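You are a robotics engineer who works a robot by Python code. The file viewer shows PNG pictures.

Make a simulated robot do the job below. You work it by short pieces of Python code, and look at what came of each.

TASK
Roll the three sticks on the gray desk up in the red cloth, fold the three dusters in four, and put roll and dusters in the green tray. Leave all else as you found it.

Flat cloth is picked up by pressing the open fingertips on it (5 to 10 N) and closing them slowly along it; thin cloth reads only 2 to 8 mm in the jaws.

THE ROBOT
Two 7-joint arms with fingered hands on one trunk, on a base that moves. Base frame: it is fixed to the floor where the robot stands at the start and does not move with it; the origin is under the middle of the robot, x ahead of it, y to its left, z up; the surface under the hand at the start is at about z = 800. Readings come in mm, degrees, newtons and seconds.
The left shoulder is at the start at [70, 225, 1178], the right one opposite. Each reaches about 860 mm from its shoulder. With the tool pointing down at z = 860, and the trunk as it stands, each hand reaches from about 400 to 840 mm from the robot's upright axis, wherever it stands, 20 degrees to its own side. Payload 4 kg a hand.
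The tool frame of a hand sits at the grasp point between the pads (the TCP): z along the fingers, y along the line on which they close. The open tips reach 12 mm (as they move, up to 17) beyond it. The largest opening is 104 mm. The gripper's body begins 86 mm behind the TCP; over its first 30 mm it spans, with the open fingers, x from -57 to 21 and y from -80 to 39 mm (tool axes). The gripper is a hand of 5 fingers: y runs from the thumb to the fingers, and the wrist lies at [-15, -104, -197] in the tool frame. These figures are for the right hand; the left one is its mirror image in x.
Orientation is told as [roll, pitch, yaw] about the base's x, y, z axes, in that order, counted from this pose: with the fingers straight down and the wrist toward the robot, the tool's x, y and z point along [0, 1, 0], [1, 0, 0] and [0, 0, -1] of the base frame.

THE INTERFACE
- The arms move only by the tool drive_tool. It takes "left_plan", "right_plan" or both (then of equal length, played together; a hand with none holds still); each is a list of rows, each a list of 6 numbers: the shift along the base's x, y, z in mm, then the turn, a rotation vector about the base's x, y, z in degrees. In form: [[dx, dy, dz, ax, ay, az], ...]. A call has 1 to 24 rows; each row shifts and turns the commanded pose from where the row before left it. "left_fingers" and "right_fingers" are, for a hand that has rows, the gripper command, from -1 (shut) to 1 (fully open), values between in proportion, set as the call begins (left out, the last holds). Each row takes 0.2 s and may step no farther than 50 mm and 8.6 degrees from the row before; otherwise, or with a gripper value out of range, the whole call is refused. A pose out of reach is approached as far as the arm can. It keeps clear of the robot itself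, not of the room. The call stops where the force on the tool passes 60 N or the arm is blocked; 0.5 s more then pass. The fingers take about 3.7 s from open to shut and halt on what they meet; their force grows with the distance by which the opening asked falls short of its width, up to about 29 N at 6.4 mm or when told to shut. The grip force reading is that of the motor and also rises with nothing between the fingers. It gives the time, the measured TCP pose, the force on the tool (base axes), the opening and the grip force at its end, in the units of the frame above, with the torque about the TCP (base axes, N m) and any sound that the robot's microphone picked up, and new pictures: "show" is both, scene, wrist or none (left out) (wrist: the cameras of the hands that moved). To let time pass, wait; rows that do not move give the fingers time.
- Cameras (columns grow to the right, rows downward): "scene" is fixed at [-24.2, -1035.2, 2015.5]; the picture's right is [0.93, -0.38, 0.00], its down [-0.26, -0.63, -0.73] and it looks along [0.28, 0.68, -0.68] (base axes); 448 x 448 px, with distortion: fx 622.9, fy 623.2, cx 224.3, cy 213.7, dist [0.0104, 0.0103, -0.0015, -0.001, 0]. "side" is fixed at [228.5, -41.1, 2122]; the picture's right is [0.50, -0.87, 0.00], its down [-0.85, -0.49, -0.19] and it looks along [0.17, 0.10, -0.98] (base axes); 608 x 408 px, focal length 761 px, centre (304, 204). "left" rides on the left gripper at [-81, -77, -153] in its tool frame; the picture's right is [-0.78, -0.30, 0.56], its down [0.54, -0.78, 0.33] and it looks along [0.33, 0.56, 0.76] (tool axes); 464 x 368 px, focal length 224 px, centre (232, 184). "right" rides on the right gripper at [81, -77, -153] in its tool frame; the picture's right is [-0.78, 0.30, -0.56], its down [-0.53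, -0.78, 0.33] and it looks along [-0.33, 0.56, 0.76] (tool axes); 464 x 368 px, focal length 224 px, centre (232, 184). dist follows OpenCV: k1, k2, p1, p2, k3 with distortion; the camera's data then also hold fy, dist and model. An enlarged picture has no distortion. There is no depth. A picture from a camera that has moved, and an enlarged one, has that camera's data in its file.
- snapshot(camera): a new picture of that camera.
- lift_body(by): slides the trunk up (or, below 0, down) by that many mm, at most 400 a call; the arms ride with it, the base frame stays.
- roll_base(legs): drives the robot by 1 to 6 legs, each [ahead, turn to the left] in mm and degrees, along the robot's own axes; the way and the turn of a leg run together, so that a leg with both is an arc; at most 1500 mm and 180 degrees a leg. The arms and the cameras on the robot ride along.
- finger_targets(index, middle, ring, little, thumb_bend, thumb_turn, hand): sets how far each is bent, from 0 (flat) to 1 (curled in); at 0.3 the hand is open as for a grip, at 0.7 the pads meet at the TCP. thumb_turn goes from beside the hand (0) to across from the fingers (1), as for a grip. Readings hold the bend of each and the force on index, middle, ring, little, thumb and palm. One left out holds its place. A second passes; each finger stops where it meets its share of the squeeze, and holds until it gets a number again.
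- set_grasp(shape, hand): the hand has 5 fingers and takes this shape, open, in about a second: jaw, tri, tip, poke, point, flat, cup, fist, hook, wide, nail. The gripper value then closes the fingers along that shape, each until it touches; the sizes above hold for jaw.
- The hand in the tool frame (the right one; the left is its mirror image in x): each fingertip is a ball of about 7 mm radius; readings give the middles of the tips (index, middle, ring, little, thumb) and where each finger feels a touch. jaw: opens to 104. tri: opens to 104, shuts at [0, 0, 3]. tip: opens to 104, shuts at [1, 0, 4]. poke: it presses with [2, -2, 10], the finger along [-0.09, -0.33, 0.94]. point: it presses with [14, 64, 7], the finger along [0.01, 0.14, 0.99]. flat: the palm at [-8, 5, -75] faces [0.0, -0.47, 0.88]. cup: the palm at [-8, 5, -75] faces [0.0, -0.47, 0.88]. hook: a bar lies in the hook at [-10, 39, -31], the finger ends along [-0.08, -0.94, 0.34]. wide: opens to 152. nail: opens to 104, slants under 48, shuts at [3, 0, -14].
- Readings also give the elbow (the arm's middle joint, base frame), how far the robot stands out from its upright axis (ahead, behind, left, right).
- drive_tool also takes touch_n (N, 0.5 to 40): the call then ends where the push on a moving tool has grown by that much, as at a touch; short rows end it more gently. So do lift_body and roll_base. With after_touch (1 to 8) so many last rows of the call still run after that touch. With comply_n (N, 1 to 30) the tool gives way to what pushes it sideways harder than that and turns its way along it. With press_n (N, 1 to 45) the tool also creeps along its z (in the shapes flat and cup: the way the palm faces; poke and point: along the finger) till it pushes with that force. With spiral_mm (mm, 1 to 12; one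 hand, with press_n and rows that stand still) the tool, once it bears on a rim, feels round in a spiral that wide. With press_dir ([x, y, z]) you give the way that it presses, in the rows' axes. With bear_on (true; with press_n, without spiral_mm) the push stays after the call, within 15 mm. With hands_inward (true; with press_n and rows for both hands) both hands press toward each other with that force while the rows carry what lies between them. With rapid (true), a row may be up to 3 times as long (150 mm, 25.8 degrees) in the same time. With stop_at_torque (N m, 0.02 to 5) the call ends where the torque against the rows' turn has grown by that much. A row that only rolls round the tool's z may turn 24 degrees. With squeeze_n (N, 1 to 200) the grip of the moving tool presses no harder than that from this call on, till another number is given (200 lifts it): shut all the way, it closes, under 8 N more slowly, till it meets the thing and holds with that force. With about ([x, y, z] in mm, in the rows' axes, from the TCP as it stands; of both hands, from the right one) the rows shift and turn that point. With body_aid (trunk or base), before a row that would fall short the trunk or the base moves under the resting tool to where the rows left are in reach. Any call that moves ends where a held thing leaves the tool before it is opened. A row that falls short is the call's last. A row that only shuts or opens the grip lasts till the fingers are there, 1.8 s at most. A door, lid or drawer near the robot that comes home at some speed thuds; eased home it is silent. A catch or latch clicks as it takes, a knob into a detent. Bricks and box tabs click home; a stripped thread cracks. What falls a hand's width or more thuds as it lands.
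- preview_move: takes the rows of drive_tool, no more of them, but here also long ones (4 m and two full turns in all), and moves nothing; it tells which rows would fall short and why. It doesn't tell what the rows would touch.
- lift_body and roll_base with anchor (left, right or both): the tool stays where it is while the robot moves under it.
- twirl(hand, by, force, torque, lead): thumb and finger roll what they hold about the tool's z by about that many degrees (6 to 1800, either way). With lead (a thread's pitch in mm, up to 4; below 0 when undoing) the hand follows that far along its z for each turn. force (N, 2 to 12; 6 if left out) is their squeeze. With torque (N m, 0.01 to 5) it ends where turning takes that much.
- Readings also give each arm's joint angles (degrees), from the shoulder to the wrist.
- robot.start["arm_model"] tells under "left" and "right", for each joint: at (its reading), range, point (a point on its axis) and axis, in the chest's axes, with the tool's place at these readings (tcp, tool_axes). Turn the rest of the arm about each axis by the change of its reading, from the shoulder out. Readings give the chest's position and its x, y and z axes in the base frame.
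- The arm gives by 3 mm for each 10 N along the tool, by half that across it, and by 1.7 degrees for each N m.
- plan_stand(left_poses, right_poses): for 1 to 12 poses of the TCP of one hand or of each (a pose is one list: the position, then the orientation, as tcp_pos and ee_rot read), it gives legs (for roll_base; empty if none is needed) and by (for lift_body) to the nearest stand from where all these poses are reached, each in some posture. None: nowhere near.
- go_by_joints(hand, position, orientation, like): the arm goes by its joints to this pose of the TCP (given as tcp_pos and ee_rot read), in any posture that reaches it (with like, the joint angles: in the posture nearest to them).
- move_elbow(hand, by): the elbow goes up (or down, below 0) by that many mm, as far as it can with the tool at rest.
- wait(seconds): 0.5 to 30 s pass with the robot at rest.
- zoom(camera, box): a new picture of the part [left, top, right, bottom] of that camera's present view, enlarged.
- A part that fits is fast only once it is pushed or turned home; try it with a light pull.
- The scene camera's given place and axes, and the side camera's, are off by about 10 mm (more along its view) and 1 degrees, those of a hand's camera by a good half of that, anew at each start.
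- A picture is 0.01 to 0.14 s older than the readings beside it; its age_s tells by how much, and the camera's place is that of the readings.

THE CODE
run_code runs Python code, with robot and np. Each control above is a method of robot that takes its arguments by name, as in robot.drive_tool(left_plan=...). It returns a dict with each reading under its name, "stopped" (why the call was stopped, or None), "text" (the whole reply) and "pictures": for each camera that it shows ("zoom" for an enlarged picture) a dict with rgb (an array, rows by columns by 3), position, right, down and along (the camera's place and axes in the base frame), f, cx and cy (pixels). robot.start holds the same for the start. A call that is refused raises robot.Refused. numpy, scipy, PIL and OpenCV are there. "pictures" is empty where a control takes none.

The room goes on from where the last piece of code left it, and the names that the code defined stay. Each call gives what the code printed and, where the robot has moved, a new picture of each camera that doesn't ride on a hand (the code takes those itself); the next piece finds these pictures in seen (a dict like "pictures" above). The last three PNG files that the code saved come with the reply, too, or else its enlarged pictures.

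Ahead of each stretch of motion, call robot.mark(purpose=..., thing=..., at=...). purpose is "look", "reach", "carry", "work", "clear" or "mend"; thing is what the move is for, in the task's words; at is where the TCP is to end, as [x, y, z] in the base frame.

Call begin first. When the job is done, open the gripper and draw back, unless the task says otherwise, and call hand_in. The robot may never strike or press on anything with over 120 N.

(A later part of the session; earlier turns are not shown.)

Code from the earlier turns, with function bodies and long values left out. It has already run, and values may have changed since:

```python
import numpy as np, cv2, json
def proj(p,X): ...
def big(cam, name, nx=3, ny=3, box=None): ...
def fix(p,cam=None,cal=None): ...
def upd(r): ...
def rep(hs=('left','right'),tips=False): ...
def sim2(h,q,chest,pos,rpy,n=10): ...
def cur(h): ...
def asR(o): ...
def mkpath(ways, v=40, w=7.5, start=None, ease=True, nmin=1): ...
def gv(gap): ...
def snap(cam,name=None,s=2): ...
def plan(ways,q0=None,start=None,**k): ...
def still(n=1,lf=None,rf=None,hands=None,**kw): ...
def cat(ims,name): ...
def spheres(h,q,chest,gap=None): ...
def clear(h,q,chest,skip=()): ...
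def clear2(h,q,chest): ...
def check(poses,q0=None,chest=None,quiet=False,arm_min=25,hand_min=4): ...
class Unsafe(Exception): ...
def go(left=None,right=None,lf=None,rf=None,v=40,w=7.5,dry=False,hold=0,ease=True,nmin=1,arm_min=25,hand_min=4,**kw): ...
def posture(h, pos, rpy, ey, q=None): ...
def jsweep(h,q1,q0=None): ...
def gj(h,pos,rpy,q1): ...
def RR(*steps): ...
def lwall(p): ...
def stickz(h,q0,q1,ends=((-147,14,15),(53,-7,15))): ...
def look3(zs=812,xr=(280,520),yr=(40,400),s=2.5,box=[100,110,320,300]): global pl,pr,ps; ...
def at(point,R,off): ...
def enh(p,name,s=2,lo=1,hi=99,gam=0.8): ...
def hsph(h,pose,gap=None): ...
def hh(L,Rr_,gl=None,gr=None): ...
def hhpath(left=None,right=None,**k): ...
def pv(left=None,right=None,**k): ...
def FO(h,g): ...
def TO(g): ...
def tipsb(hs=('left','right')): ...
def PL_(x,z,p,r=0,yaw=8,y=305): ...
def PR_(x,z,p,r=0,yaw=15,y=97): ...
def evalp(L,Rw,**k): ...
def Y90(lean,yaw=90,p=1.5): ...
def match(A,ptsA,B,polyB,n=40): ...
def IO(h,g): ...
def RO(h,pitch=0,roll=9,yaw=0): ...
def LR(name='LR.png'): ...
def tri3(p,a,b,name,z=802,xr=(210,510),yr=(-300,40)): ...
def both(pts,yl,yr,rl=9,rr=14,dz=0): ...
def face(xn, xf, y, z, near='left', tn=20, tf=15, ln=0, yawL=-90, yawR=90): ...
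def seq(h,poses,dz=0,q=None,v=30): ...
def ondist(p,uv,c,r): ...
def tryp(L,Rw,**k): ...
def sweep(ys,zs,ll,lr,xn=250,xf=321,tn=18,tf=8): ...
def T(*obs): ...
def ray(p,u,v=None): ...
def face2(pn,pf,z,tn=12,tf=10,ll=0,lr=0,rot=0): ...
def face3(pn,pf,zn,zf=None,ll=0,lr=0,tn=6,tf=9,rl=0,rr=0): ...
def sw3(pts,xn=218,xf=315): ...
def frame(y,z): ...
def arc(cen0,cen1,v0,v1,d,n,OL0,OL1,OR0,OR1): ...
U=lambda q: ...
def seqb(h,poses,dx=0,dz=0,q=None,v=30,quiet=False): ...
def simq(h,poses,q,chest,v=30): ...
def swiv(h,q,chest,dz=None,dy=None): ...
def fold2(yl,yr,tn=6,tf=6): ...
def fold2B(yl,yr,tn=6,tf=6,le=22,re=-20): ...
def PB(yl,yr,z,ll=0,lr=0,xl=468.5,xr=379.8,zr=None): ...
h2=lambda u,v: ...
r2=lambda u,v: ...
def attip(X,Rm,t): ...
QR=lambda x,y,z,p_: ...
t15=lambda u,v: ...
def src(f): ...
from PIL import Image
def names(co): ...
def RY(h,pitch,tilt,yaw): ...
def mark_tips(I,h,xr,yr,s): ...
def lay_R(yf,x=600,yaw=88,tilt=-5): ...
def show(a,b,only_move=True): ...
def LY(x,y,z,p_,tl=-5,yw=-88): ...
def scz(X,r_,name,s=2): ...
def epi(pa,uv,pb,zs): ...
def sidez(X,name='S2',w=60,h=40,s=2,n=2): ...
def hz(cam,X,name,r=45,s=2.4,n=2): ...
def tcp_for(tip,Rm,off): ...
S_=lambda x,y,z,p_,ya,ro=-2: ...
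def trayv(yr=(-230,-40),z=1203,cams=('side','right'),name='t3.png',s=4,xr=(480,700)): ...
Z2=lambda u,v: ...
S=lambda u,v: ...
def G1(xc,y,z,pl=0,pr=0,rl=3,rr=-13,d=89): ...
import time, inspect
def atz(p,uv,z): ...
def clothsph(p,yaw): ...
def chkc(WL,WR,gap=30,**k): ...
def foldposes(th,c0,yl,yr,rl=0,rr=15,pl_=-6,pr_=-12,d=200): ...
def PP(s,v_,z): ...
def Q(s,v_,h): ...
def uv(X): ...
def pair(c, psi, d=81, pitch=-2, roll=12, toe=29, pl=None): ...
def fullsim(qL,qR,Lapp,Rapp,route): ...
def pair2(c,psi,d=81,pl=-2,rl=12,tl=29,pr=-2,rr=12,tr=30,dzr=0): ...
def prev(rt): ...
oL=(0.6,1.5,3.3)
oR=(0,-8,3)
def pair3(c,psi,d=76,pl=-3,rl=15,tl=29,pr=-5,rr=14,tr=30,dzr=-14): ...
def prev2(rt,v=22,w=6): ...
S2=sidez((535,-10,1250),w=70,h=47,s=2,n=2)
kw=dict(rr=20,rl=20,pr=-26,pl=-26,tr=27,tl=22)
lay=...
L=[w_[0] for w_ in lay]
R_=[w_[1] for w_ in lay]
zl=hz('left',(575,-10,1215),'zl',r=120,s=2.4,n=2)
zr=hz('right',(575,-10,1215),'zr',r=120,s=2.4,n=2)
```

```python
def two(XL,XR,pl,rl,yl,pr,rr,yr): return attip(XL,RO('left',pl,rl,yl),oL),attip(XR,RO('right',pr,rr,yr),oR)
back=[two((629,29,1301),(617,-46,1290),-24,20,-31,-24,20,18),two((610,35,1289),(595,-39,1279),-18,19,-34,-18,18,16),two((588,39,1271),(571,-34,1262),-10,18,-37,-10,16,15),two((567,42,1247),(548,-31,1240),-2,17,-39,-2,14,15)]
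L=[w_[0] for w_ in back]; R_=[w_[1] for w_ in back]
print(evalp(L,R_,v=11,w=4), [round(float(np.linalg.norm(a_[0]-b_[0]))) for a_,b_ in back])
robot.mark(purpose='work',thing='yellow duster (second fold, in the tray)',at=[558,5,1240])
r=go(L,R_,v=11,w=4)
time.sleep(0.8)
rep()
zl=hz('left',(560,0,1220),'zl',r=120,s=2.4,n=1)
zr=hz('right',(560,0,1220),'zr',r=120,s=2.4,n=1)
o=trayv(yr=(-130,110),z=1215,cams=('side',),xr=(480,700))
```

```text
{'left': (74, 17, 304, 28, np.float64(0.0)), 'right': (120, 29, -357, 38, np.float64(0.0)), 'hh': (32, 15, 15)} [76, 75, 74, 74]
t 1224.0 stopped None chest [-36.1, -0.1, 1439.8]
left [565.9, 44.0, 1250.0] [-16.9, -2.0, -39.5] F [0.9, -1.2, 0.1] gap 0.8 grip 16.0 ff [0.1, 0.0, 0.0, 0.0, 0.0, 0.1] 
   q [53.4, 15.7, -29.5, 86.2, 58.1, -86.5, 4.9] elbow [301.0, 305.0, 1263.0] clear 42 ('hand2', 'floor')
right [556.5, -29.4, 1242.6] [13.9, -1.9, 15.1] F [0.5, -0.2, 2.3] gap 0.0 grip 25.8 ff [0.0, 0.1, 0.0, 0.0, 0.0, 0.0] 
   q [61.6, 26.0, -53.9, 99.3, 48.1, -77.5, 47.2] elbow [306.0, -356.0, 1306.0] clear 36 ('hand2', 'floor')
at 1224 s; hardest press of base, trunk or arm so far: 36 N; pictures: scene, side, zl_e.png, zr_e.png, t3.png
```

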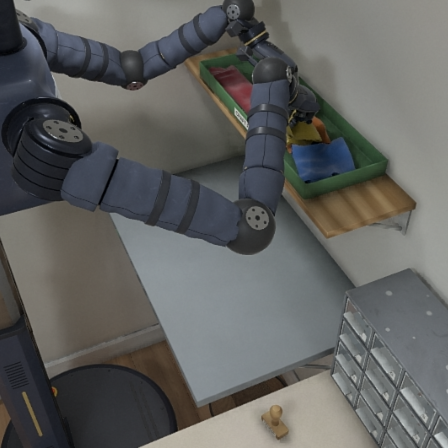

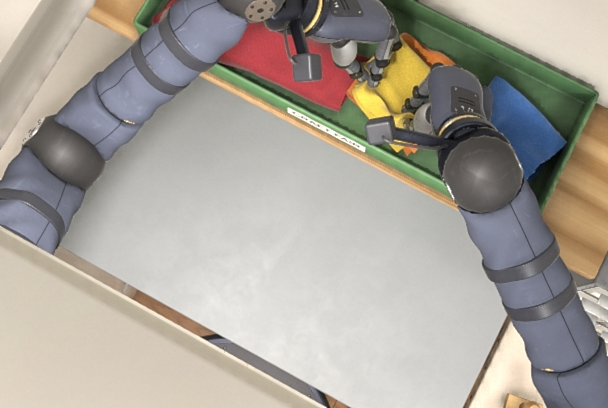

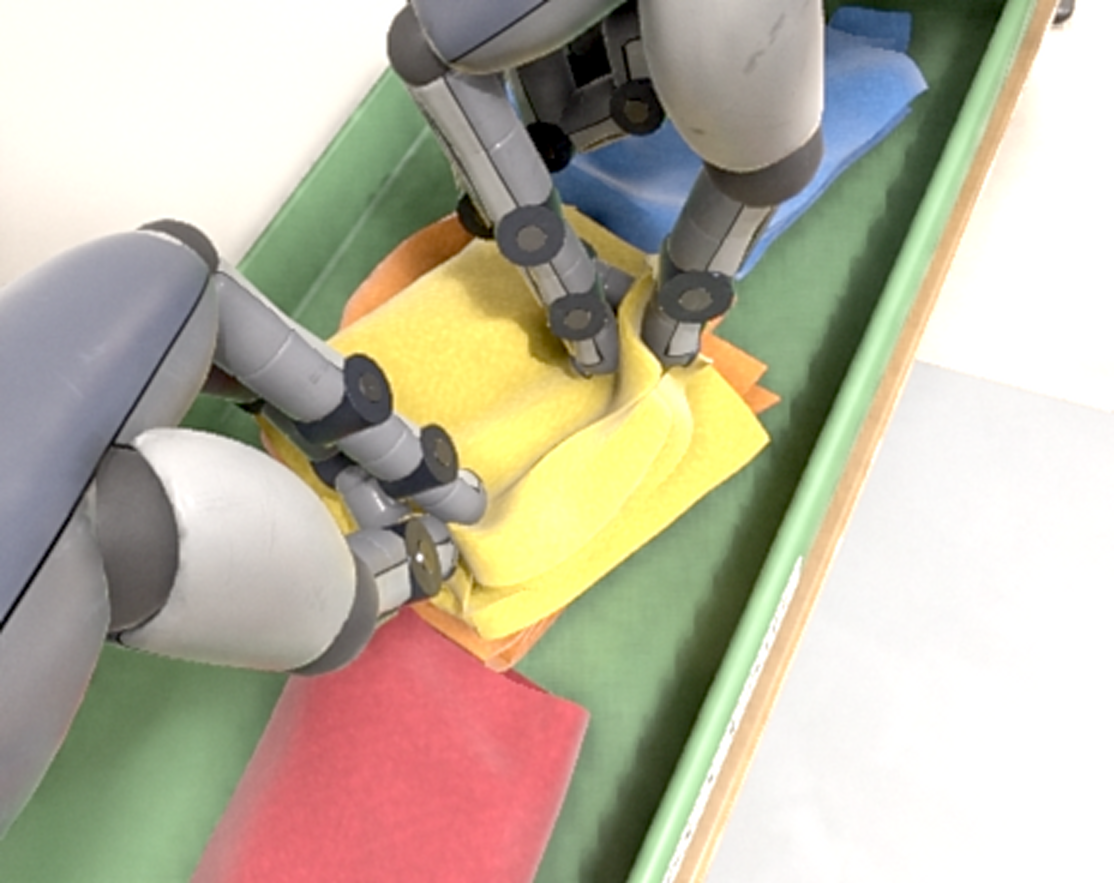

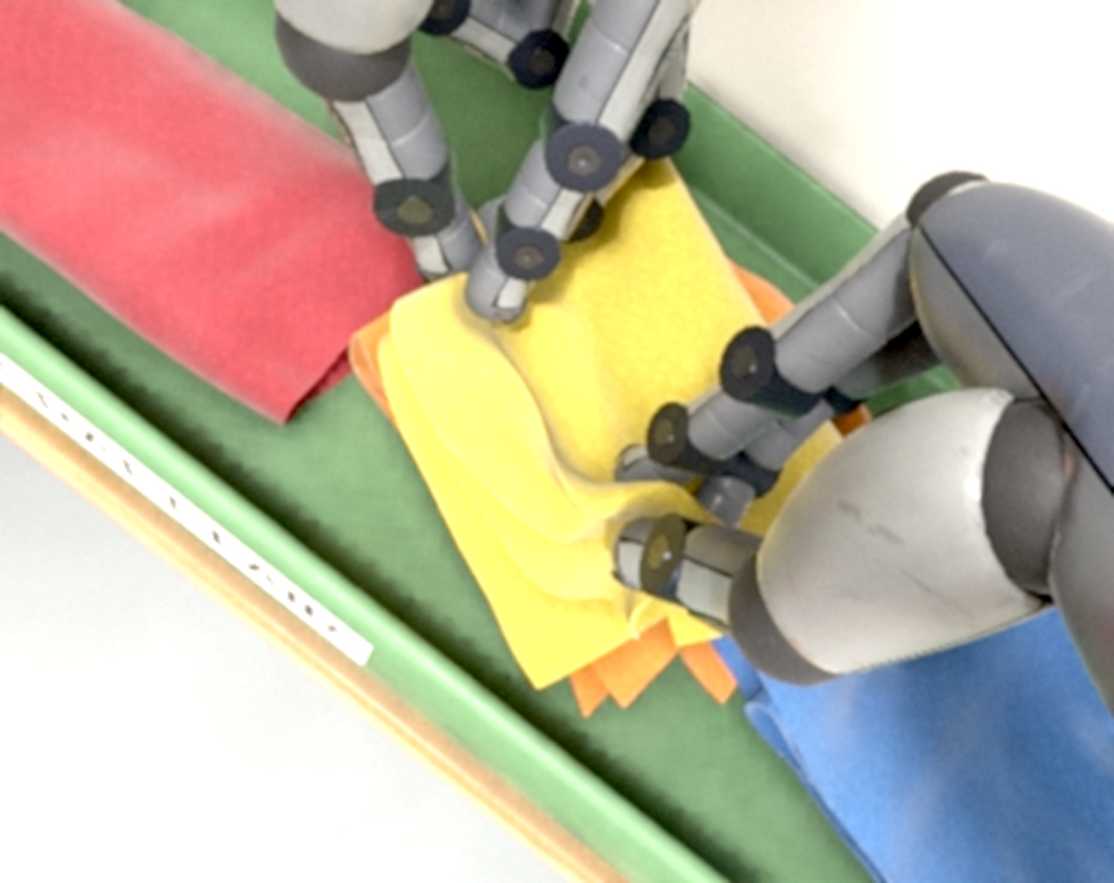

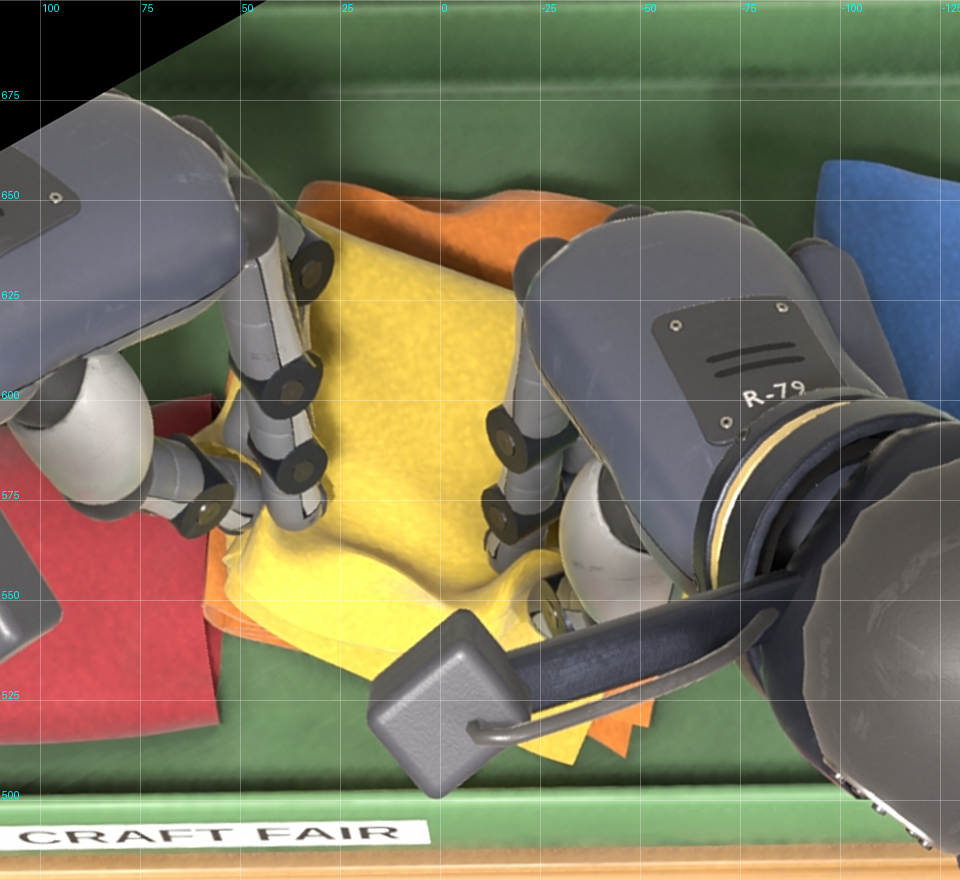

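```python
print('B',T((zr,(537/2.4,689/2.4)),(zl,(770/2.4,440/2.4))))
print('D',T((zr,(635/2.4,640/2.4)),(zl,(712/2.4,361/2.4))))
for z in (1203,1208): print('C',atz(zr,(677/2.4,647/2.4),z).round(0),'crease low',atz(zl,(487/2.4,640/2.4),z).round(0))
pr,Rr=cur('right'); XR=np.array(pr)+asR(Rr)@oR
zr2=hz('right',XR+[-5,0,-10],'zr2',r=45,s=2.2,n=2)
zl2=hz('left',XR+[-5,0,-10],'zl2',r=45,s=2.2,n=2)
pl,Rl_=cur('left'); XL=np.array(pl)+asR(Rl_)@oL
zl3=hz('left',XL+[-5,0,-15],'zl3',r=50,s=2.2,n=2)
```

```text
B (array([ 516.1,  -32.8, 1197.3]), [0.3, 0.3])
D (array([ 537. ,  -44.7, 1208.7]), [0.0, 0.0])
C [ 545.  -56. 1203.] crease low [ 557.   53. 1203.]
C [ 543.  -55. 1208.] crease low [ 556.   54. 1208.]
at 1224 s; hardest press of base, trunk or arm so far: 36 N; pictures: zr2_e.png, zl2_e.png, zl3_e.png
```

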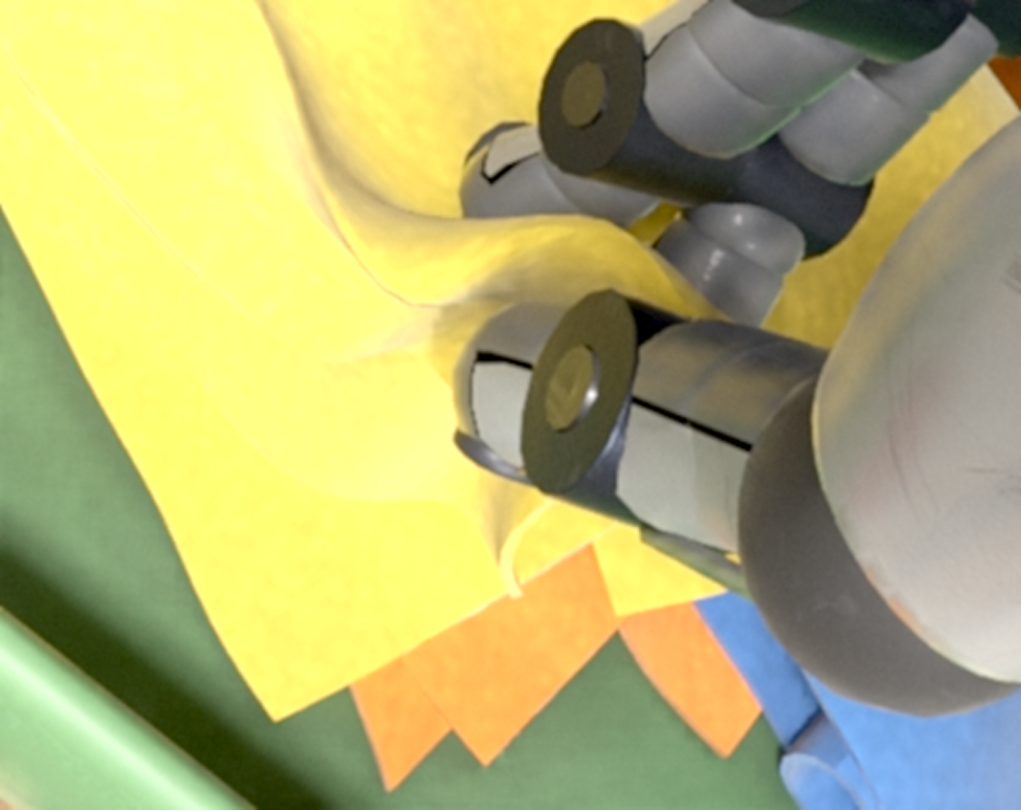

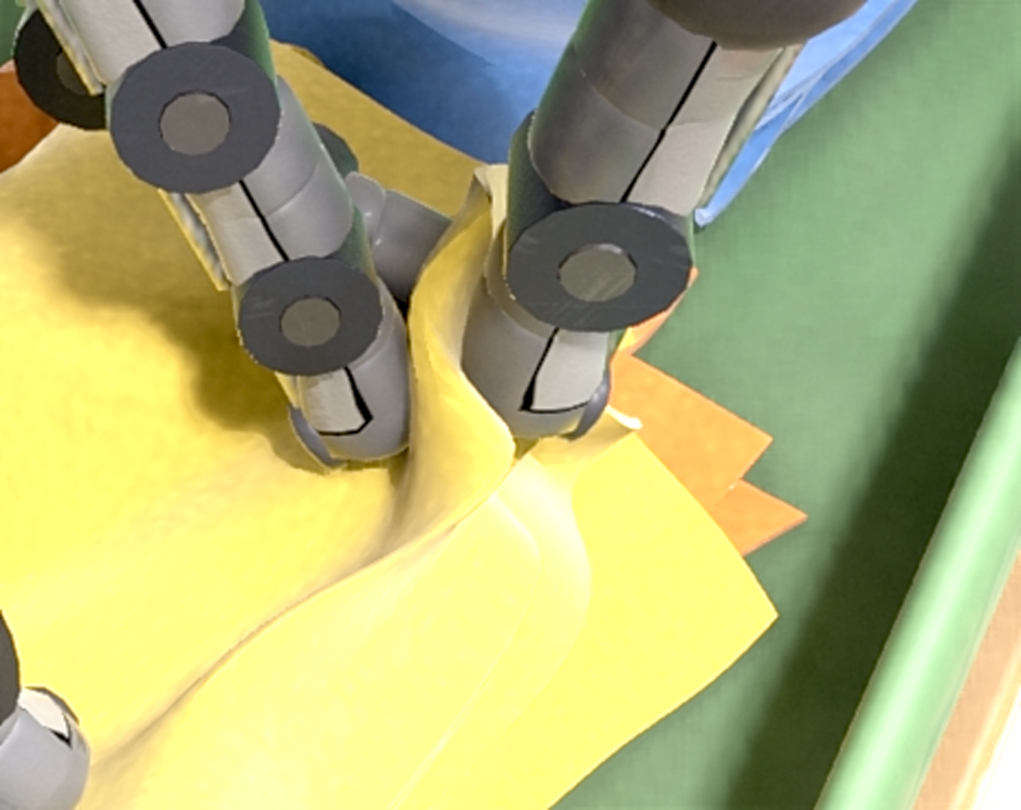

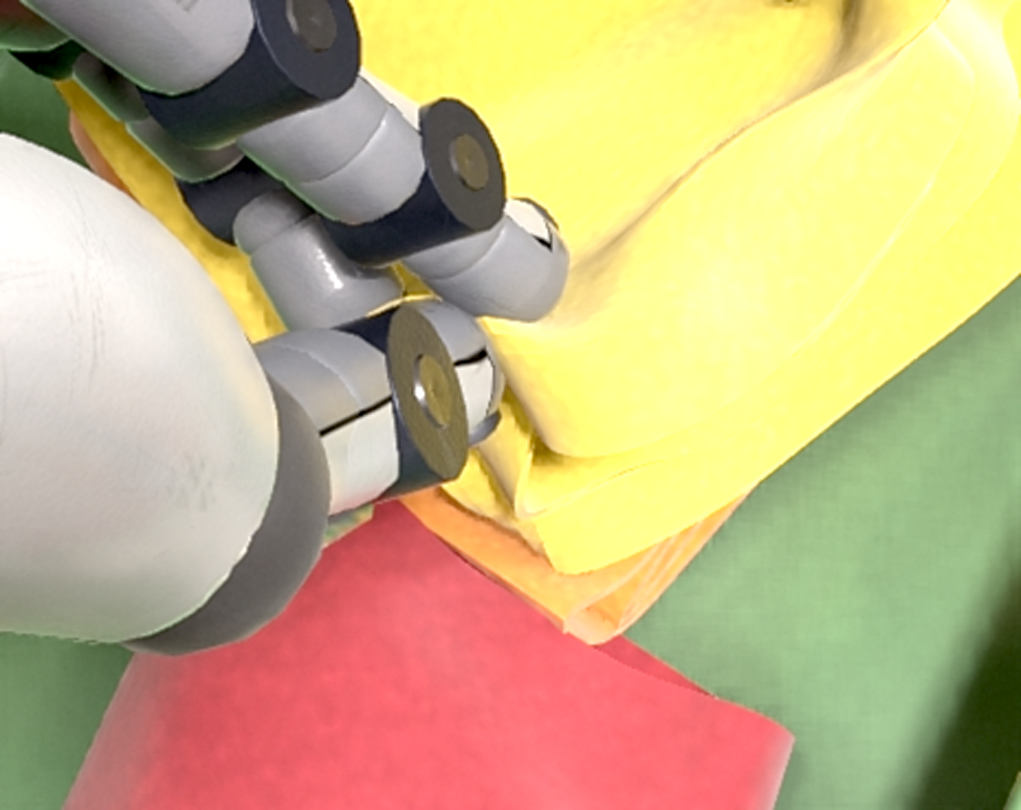

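```python
fin=[two((563,41,1246),(541,-33,1240),0,17,-39,1,13,15),two((563,41,1238),(542,-33,1230),1,17,-39,2,13,15)]
print([round(float(np.linalg.norm(a_[0]-b_[0]))) for a_,b_ in fin], evalp([w_[0] for w_ in fin],[w_[1] for w_ in fin],v=4,w=3))
r=go([w_[0] for w_ in fin],[w_[1] for w_ in fin],v=4,w=3)
rep()
robot.mark(purpose='clear',thing='yellow duster (folded in four, in the tray)',at=[530,5,1320])
r=still(5,lf=gv(26),rf=gv(26))
time.sleep(0.5)
out=[two((563,43,1256),(542,-35,1249),0,17,-39,1,13,15),two((558,48,1282),(539,-44,1278),-5,18,-37,-4,15,17),two((535,62,1325),(520,-80,1322),-14,20,-32,-14,19,22)]
print(evalp([w_[0] for w_ in out],[w_[1] for w_ in out],v=12,w=4))
r=go([w_[0] for w_ in out],[w_[1] for w_ in out],v=12,w=4)
time.sleep(2.0)
rep()
zl=hz('left',(570,-5,1215),'zl',r=95,s=2.4,n=2)
zr=hz('right',(570,-5,1215),'zr',r=95,s=2.4,n=2)
o=trayv(yr=(-130,110),z=1215,cams=('side',),xr=(480,700))
```

```text
[75, 75] {'left': (75, 33, 304, 27, np.float64(0.0)), 'right': (119, 26, -352, 34, np.float64(0.0)), 'hh': (20, 15, 15)}
t 1225.7 stopped None chest [-36.1, 0.0, 1439.8]
left [562.7, 41.9, 1240.9] [-17.1, 0.9, -39.0] F [0.7, -2.2, 0.9] gap 0.8 grip 15.6 ff [0.0, 0.0, 0.0, 0.0, 0.1, 0.1] 
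   q [53.9, 15.1, -30.7, 84.9, 57.5, -87.9, 6.2] elbow [303.0, 301.0, 1264.0] clear 33 ('hand2', 'floor')
right [549.4, -31.2, 1232.9] [13.0, 1.8, 15.0] F [1.0, 1.3, 2.8] gap 0.0 grip 25.6 ff [0.0, 0.1, 0.0, 0.0, 0.0, 0.1] 
   q [62.1, 25.3, -54.6, 98.0, 49.8, -80.3, 47.0] elbow [308.0, -352.0, 1307.0] clear 27 ('hand1', 'floor')
{'left_mean force': [1.1, -1.51, 0.76], 'right_mean force': [0.66, 0.61, 2.79], 'hardest press of base, trunk or arm so far': '36 N', 'stops so far': 2}
{'left': (45, 39, 333, 26, np.float64(0.0)), 'right': (123, 21, -352, 32, np.float64(0.0)), 'hh': (22, 15, 15)}
t 1230.1 stopped None chest [-36.2, -0.1, 1439.0]
left [533.0, 63.9, 1328.3] [-20.0, -13.9, -32.1] F [0.4, 0.3, -1.3] gap 26.2 grip 0.2 ff [0.0, 0.0, 0.0, 0.1, 0.0, 0.1] 
   q [49.4, 20.6, -21.0, 105.0, 58.2, -86.0, 16.6] elbow [282.0, 334.0, 1250.0] clear 44 ('fore0.0', 'lwall')
right [527.1, -78.7, 1326.5] [19.2, -13.8, 21.9] F [1.2, 1.0, 2.7] gap 25.3 grip 0.2 ff [0.0, 0.1, 0.0, 0.1, 0.0, 0.0] 
   q [59.5, 39.3, -42.9, 112.1, 60.4, -70.1, 39.5] elbow [268.0, -424.0, 1318.0] clear 83 ('hand4', 'tray_f')
at 1230 s; hardest press of base, trunk or arm so far: 36 N; pictures: scene, side, zl_e.png, zr_e.png, t3.png
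```

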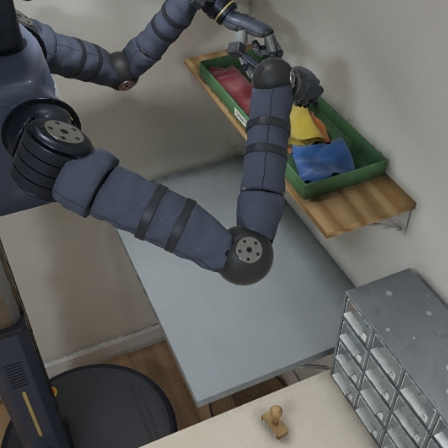

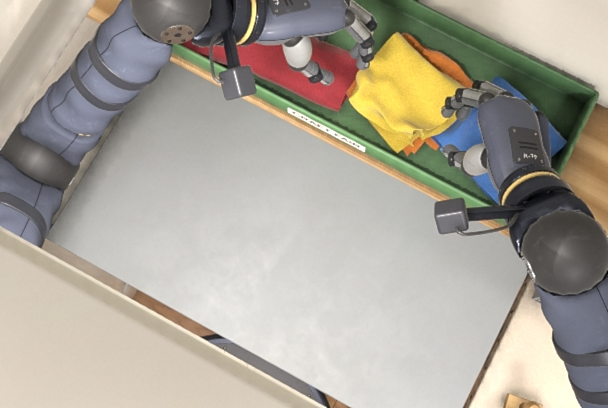

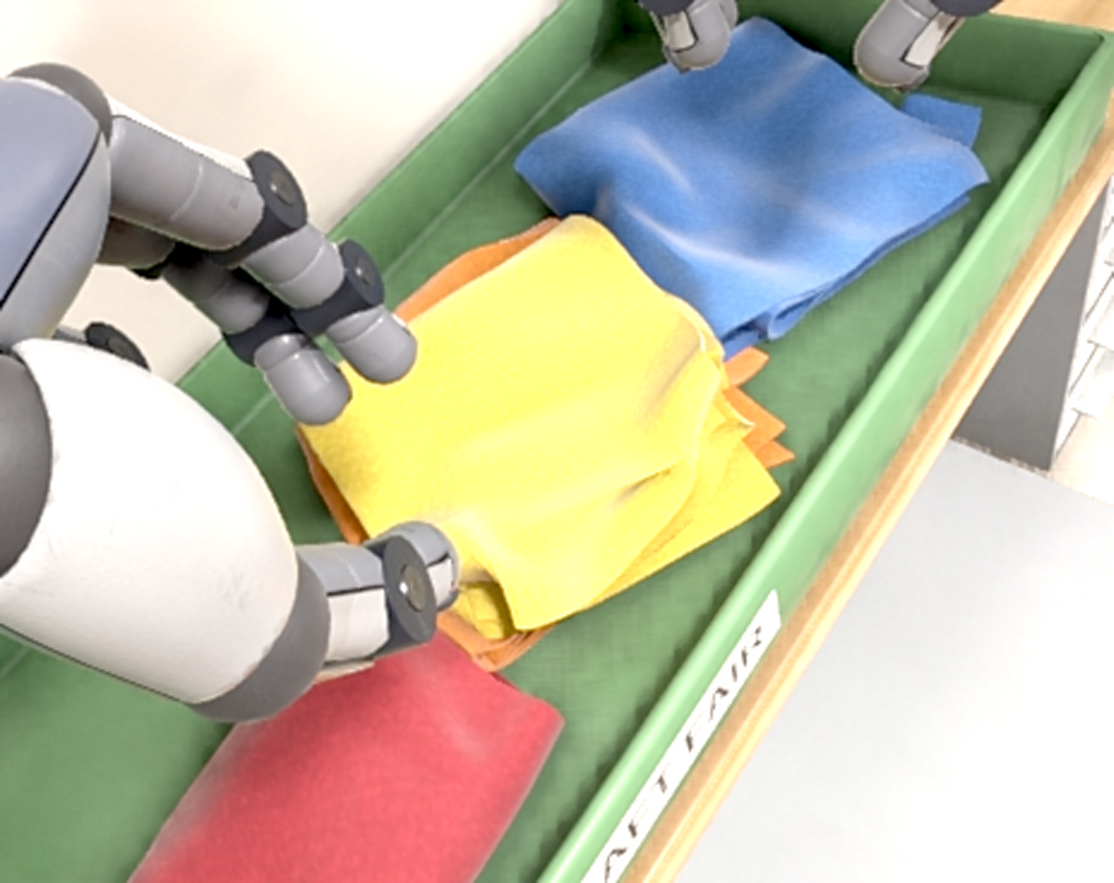

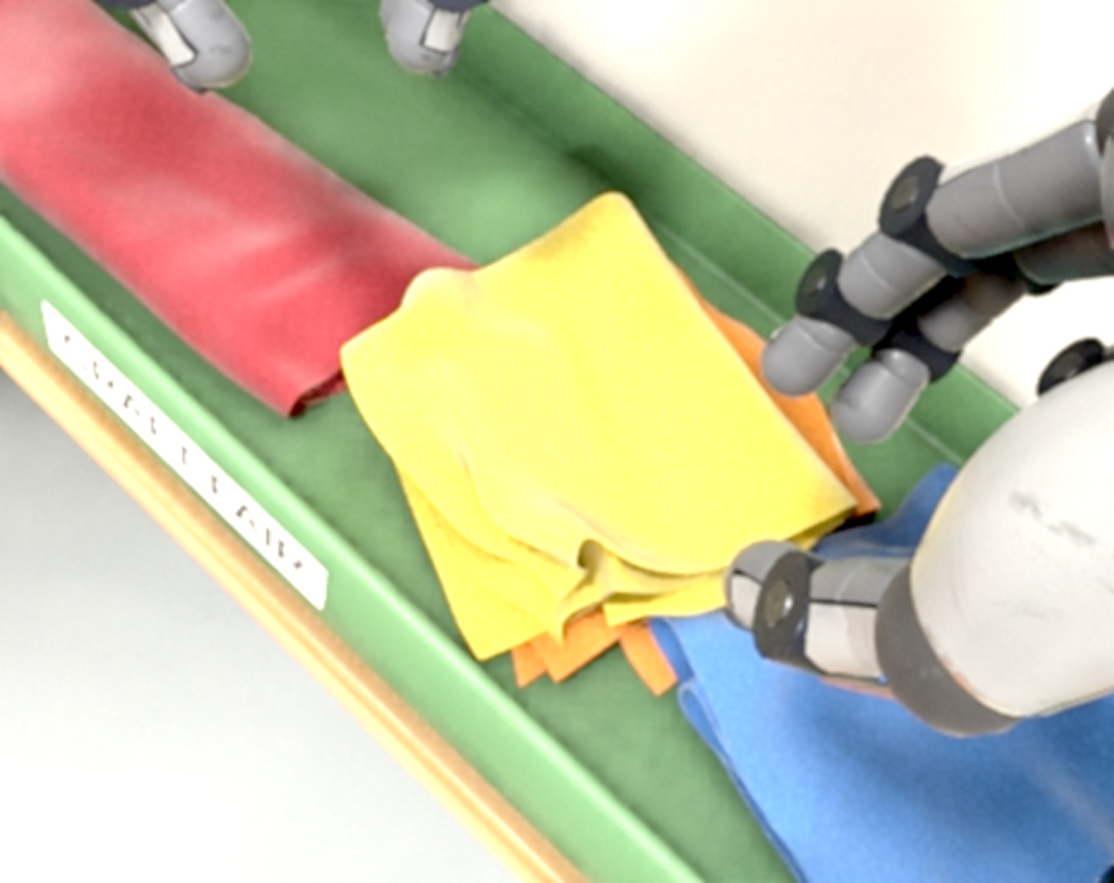

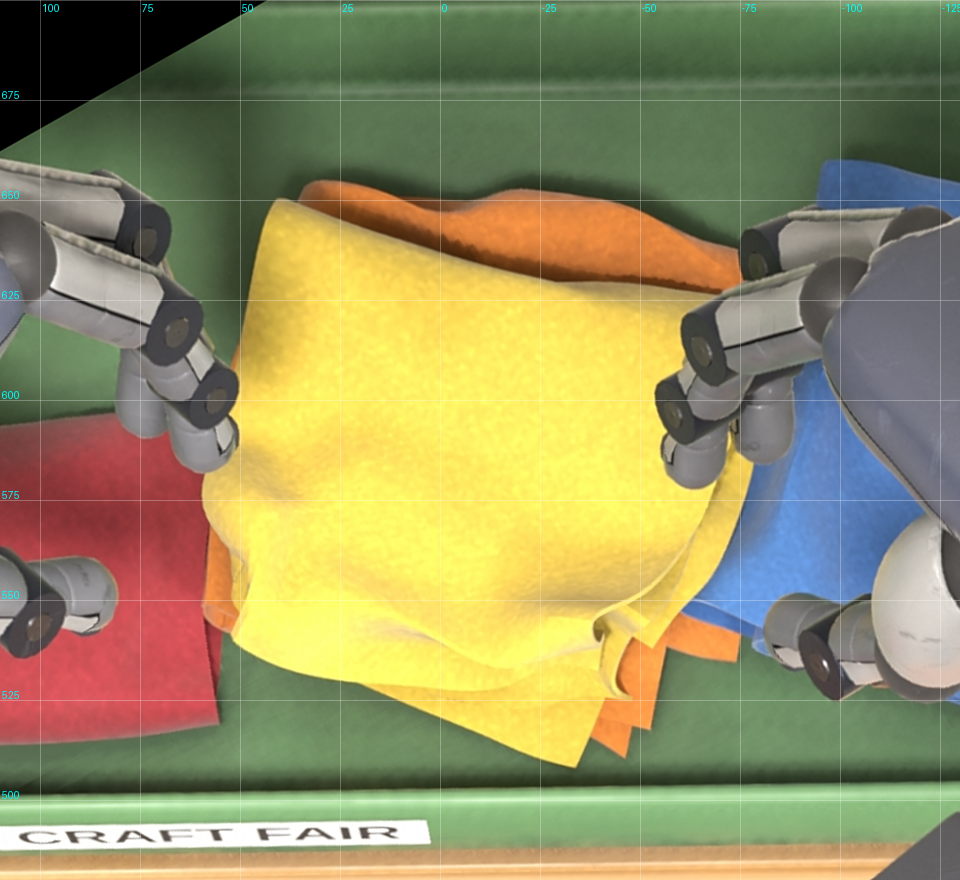

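```python
for nm,r_,l_ in [('B',(481,661),(782,492)),('D',(560,640),(755,425)),('C',(609,626),(728,385)),('crease R top',(855,505),(572,215)),('crease L top',(612,192),(298,425)),('near L corner',(343,350),(520,630)),('pleat top',(592,542),(712,408)),('L bump',(435,269),(455,520))]:
    print(nm,T((zr,(r_[0]/2.4,r_[1]/2.4)),(zl,(l_[0]/2.4,l_[1]/2.4))))
Ct=scz((590,-20,1215),30,'Ct',s=2.2)
zr2=hz('right',(540,-40,1215),'zr2',r=40,s=2.2,n=3)
zl2=hz('left',(540,-40,1215),'zl2',r=36,s=2.2,n=3)
enh(Ct,'Ct_e',s=2)
```

```text
B (array([ 515.5,  -33.9, 1196.6]), [0.5, 0.5])
D (array([ 530.6,  -46. , 1204.4]), [0.8, 0.8])
C (array([ 542.7,  -53.1, 1206.8]), [0.0, 0.0])
crease R top (array([ 620.4,  -83. , 1220.7]), [0.1, 0.1])
crease L top (array([ 630.4,   41.2, 1245.1]), [4.8, 4.8])
near L corner (array([ 537.6,   50.2, 1228.8]), [0.4, 0.4])
pleat top (array([ 541.1,  -36.3, 1224.2]), [6.1, 6.1])
L bump (array([ 558.5,   42.6, 1254.2]), [1.7, 1.7])
Ct (448, 448, 3) 4654.3 -319.1 863.5
at 1230 s; hardest press of base, trunk or arm so far: 36 N; pictures: zr2_e.png, zl2_e.png, Ct_e.png
```

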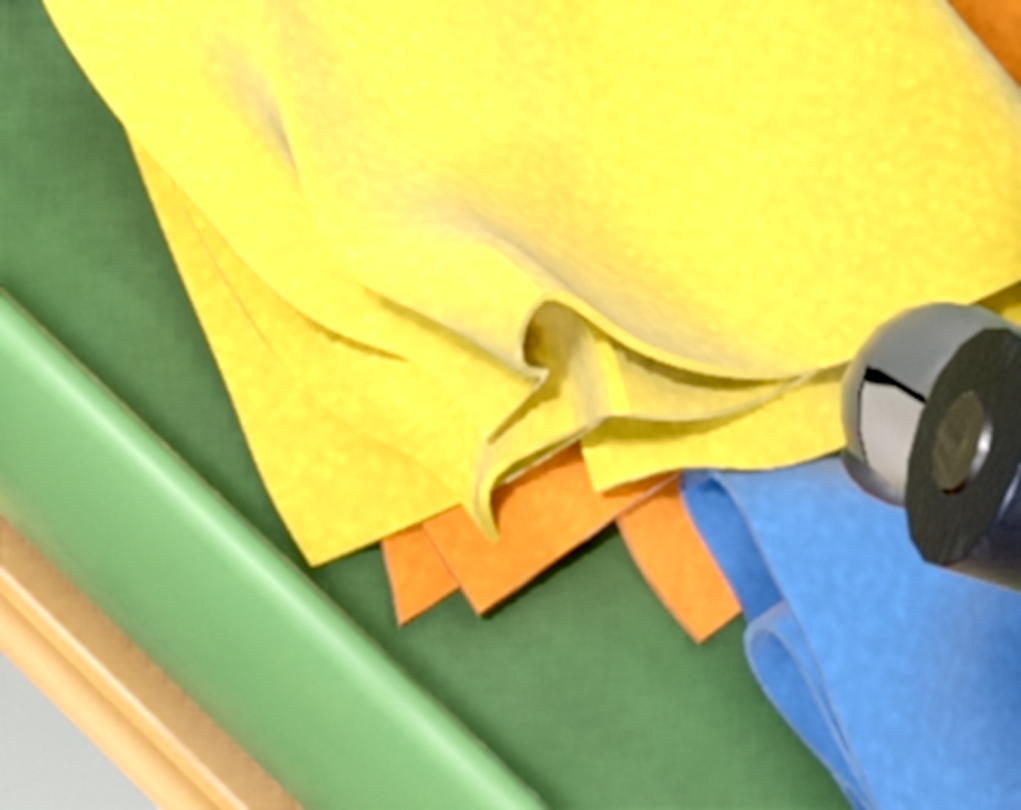

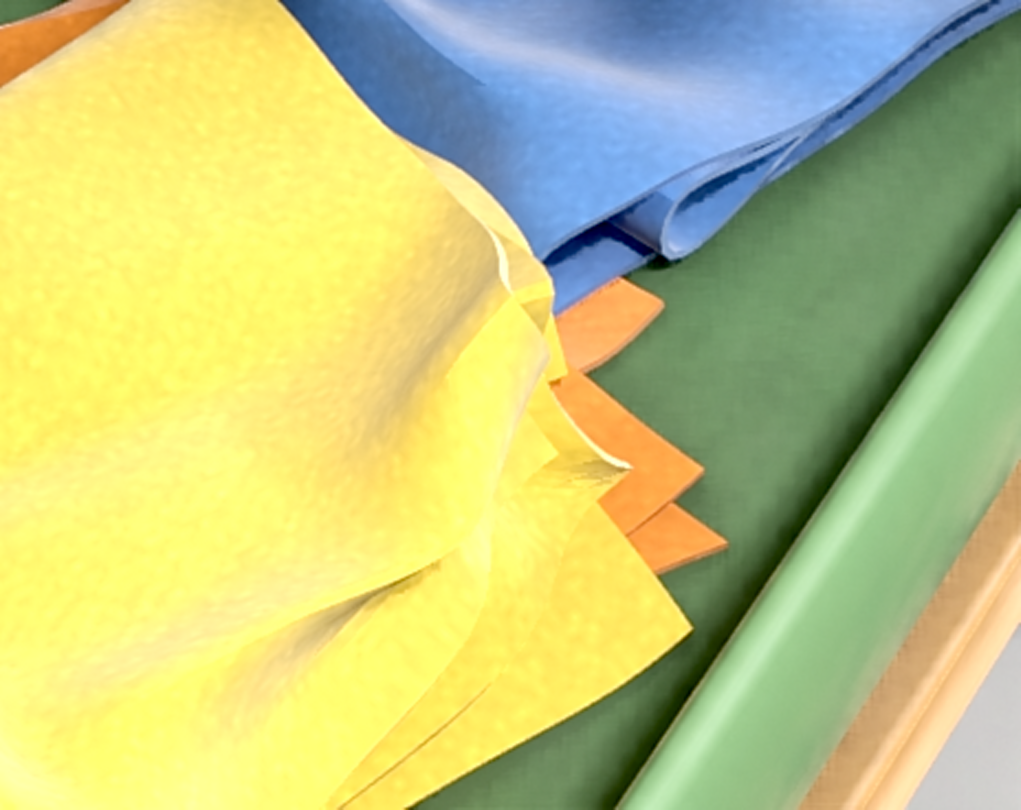

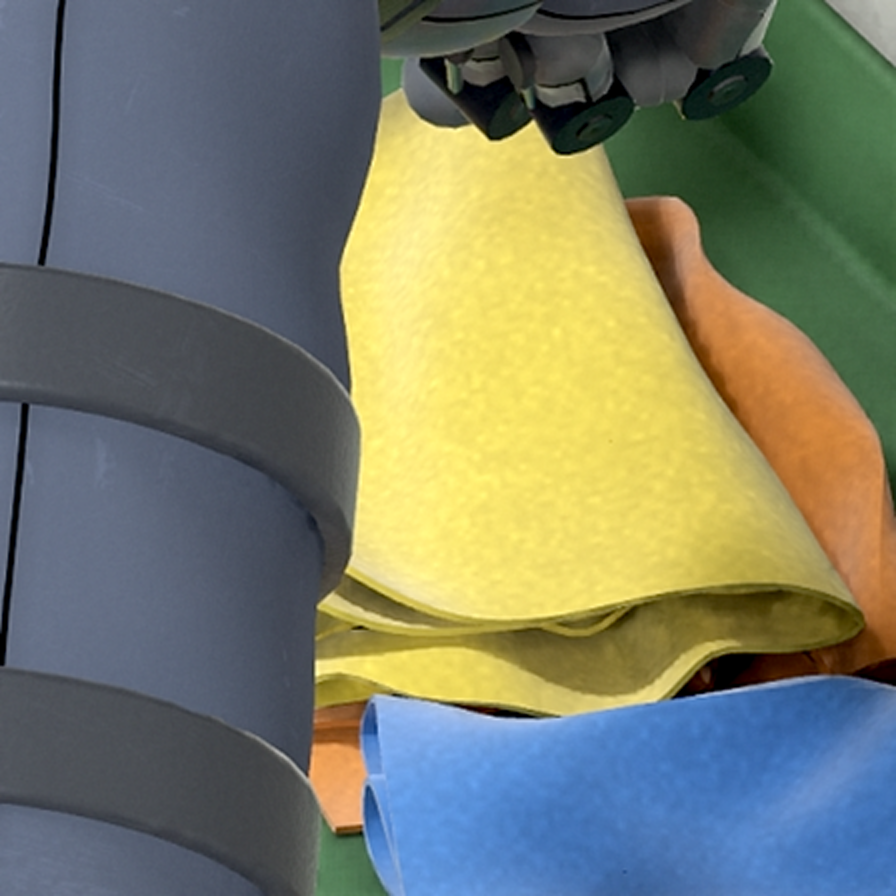

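```python
def tile(cam,xr,yr,z,nx=3,ny=3,n=2):
    ps=robot.snapshot(camera=cam)['pictures'][cam]; ps['cam']=cam; H,W=ps['rgb'].shape[:2]
    uvv=proj(fix(ps),np.array([[x,y,zz] for x in xr for y in yr for zz in z],float)); l,t=np.maximum(uvv.min(0)-3,0).astype(int); r_,b_=np.minimum(uvv.max(0)+3,[W,H]).astype(int)
    acc=[]
    for i in range(n):
        k=big(cam,None,nx,ny,box=[int(l),int(t),int(r_),int(b_)]); acc.append(k['rgb'].astype(np.float32))
    k=dict(k); k['rgb']=np.mean(acc,0); return k
def orth(k,z,xr,yr,s,off=(0,0)):
    xs=np.arange(xr[1],xr[0],-1/s); ys=np.arange(yr[1],yr[0],-1/s); X,Y=np.meshgrid(xs,ys,indexing='ij')
    uvv=proj(k,np.stack([X+off[0],Y+off[1],np.full_like(X,z)],-1)).astype(np.float32)
    return cv2.remap(k['g'],uvv[...,0]-0.5,uvv[...,1]-0.5,cv2.INTER_LINEAR)
def hp(im,s): 
    a=cv2.GaussianBlur(im,(0,0),0.45*s)-cv2.GaussianBlur(im,(0,0),1.6*s); return a/np.sqrt(cv2.GaussianBlur(a*a,(0,0),2.5*s)+1e-7)
def heightmap(cams,xr,yr,zs,s=2,win=4.5,offs=((0,0),)):
    K={}
    for c in cams:
        k=fix(tile(c,xr,yr,(zs[0],zs[-1]))); k=dict(k); k['g']=np.log(k['rgb'].sum(-1).astype(np.float32)+30); K[c]=k
    return K
xr=(505,665); yr=(-95,75); zs=np.arange(1195,1266,1.0)
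K=heightmap(('left','right','side'),xr,yr,zs)
s=2
def sweep(c1,c2,off):
    out=[]
    for z in zs:
        A=hp(orth(K[c1],z,xr,yr,s),s); B=hp(orth(K[c2],z,xr,yr,s,off),s)
        out.append(cv2.GaussianBlur(A*B,(0,0),4.5*s))
    return np.array(out)
print({c:np.round(K[c]['position']) for c in K})
best={}
for (c1,c2) in (('left','right'),):
    for ox in (-1.5,-0.75,0,0.75,1.5):
        V=sweep(c1,c2,(ox,0)); print(c1,c2,ox,V.max(0)[80:240,60:260].mean().round(3)); best[ox]=V
```

```text
{'left': array([ 420.,  108., 1478.]), 'right': array([ 404.,  -95., 1471.]), 'side': array([ 228.,  -48., 2125.])}
left right -1.5 0.197
left right -0.75 0.193
left right 0 0.189
left right 0.75 0.262
left right 1.5 0.368
at 1230 s; hardest press of base, trunk or arm so far: 36 N; pictures: 4369_zoom.png, 4370_zoom.png, 4371_zoom.png
```

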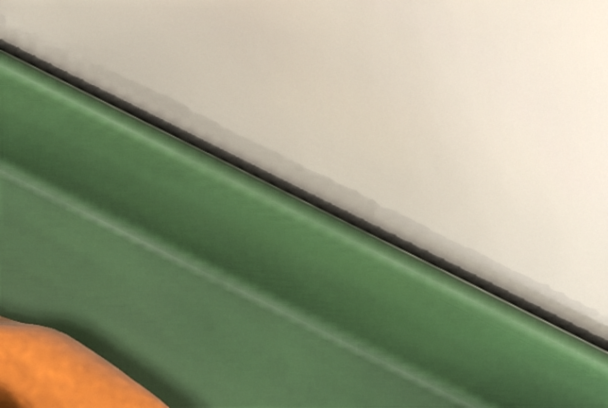

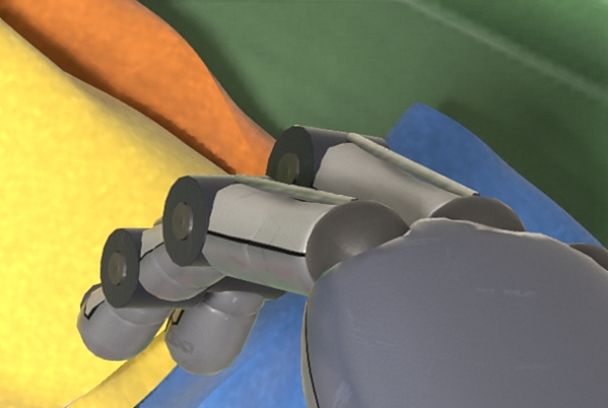

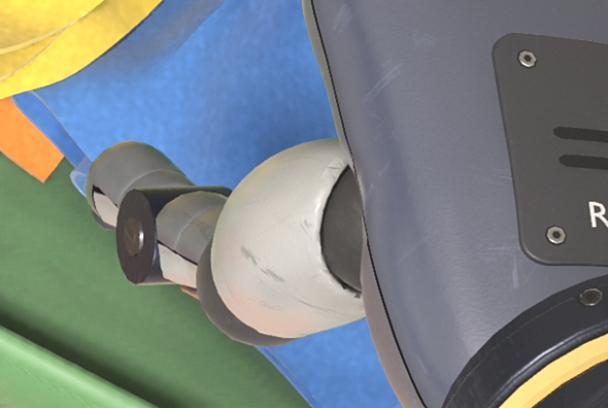

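```python
V=np.max([sweep('left','right',(ox,0)) for ox in (1.0,1.5,2.0)],0)
Hm=zs[V.argmax(0)]; Sc=V.max(0)
print('     y:',' '.join('%4d'%y for y in range(60,-90,-10)))
for x in range(650,510,-10):
    print('x',x,' ',' '.join(('%4d'%(Hm[int((xr[1]-x)*s),int((yr[1]-y)*s)]-1200)) if Sc[int((xr[1]-x)*s),int((yr[1]-y)*s)]>0.25 else '   .' for y in range(60,-90,-10)))
im=cv2.applyColorMap(((Hm-1195)/70*255).astype(np.uint8),cv2.COLORMAP_JET)[...,::-1].copy(); im[Sc<0.24]=0
Image.fromarray(im).resize((im.shape[1]*2,im.shape[0]*2),0).save('hm.png')
```

```text
y:   60   50   40   30   20   10    0  -10  -20  -30  -40  -50  -60  -70  -80
x 650      .    .    .    .    .   52    .    .   22    .    .   15   15    .    .
x 640      .    .    .   18    .    .    .    .   29    .    .    .   17   11    7
x 630     53    .   49    .    .    .    .    .   32   30   29   22   17   13   10
x 620      .    .   50    .    .    .    .   43   40   38   33   30   25   21   21
x 610      .    .    .   41    .    .    .   43   42   38   36   33   30   29   21
x 600      .    .   35   35    .   40   40   40   37   43   33   62   27    .   25
x 590      .   27   30   29   29   28   36   32   34   30   65   25   24   24   16
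x 580      .    .    .   30   30   28   26   24   21   25   25   23   23   24   42
x 570      .    .    .   31   30   28   26   23   21   20   20   21   21    .   63
x 560     16    .    .   32   29   27   26   24   23   21   20   21    .   11   32
x 550      .    .    .   33   33   27   26   25   24   29    .   24   23   12   13
x 540      6   11    .   33   33   32   30    .   34   38    .    2    1   -3    2
x 530      7    .   27   19    5    1    0   15   13    0    0    0    0   -5   -5
x 520      3    .    .    .    .    .    5    2    0   -2   -2   -3    .   41   22
at 1230 s; hardest press of base, trunk or arm so far: 36 N; pictures: hm.png
```

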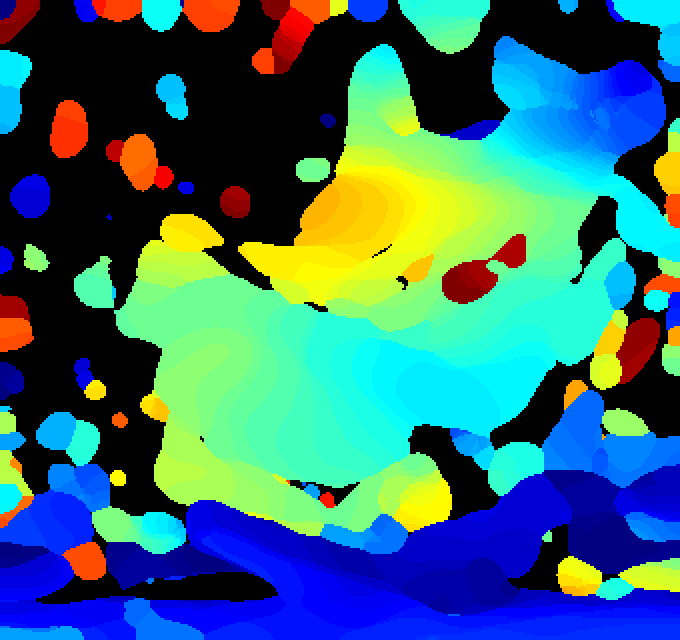

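```python
rep(tips=True)
ftL=(-0.3,20.5,4); ftR=(0,20.5,4)
OLp=RO('left',-3,7,-44); ORp=RO('right',-3,7,26)
def patw(zl_,zr_,dx=0): return attip((626+dx,20,zl_),OLp,ftL),attip((613+dx,-43,zr_),ORp,ftR)
P0=(attip((590,35,1305),RO('left',-10,14,-38),ftL),attip((580,-58,1300),RO('right',-10,14,24),ftR))
pw=[P0,patw(1272,1266,-1),patw(1224,1220)]
L=[w_[0] for w_ in pw]; R_=[w_[1] for w_ in pw]
print([w_[0].round(0) for w_ in L],[w_[0].round(0) for w_ in R_])
print(evalp(L,R_,v=14,w=4)); print(hh(L[-1],R_[-1]),prev2(pw))
print(evalp(L+[patw(1210,1208)[0]],R_+[patw(1210,1208)[1]],v=14,w=4))
```

```text
t 1230.1 stopped None chest [-36.2, -0.1, 1439.0]
left [533.0, 63.9, 1328.3] [-20.0, -13.9, -32.1] F [0.4, 0.3, -1.3] gap 26.2 grip 0.2 ff [0.0, 0.0, 0.0, 0.1, 0.0, 0.1] 
   q [49.4, 20.6, -21.0, 105.0, 58.2, -86.0, 16.6] elbow [282.0, 334.0, 1250.0] clear 44 ('fore0.0', 'lwall')
   tips [[-7.4, 20.6, 4.0], [8.5, 19.9, 3.6], [25.2, -6.6, -54.5], [38.0, -8.1, -62.0], [-0.5, -21.5, 3.2]] bend [0.6, 0.6, 0.95, 0.96, 0.6, 1.0]
right [527.1, -78.7, 1326.5] [19.2, -13.8, 21.9] F [1.2, 1.0, 2.7] gap 25.3 grip 0.2 ff [0.0, 0.1, 0.0, 0.1, 0.0, 0.0] 
   q [59.5, 39.3, -42.9, 112.1, 60.4, -70.1, 39.5] elbow [268.0, -424.0, 1318.0] clear 83 ('hand4', 'tray_f')
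   tips [[9.2, 20.2, 3.8], [-9.1, 19.5, 3.5], [-24.7, -7.2, -54.3], [-37.6, -8.7, -61.8], [-0.2, -21.2, 3.3]] bend [0.6, 0.6, 0.95, 0.96, 0.61, 1.0]
[array([ 574.,   49., 1305.]), array([ 611.,   35., 1275.]), array([ 612.,   35., 1227.])] [array([ 561.,  -67., 1300.]), array([ 594.,  -53., 1269.]), array([ 595.,  -53., 1223.])]
{'left': (48, 20, 331, 29, np.float64(0.0)), 'right': (107, 19, -354, 33, np.float64(0.0)), 'hh': (31, 7, 7)}
(31, 7, 7) (8, ['every row is in reach'], 31)
{'left': (48, 9, 331, 29, np.float64(0.0)), 'right': (100, 7, -354, 33, np.float64(0.0)), 'hh': (31, 7, 7)}
at 1230 s; hardest press of base, trunk or arm so far: 36 N; pictures: scene, side
```

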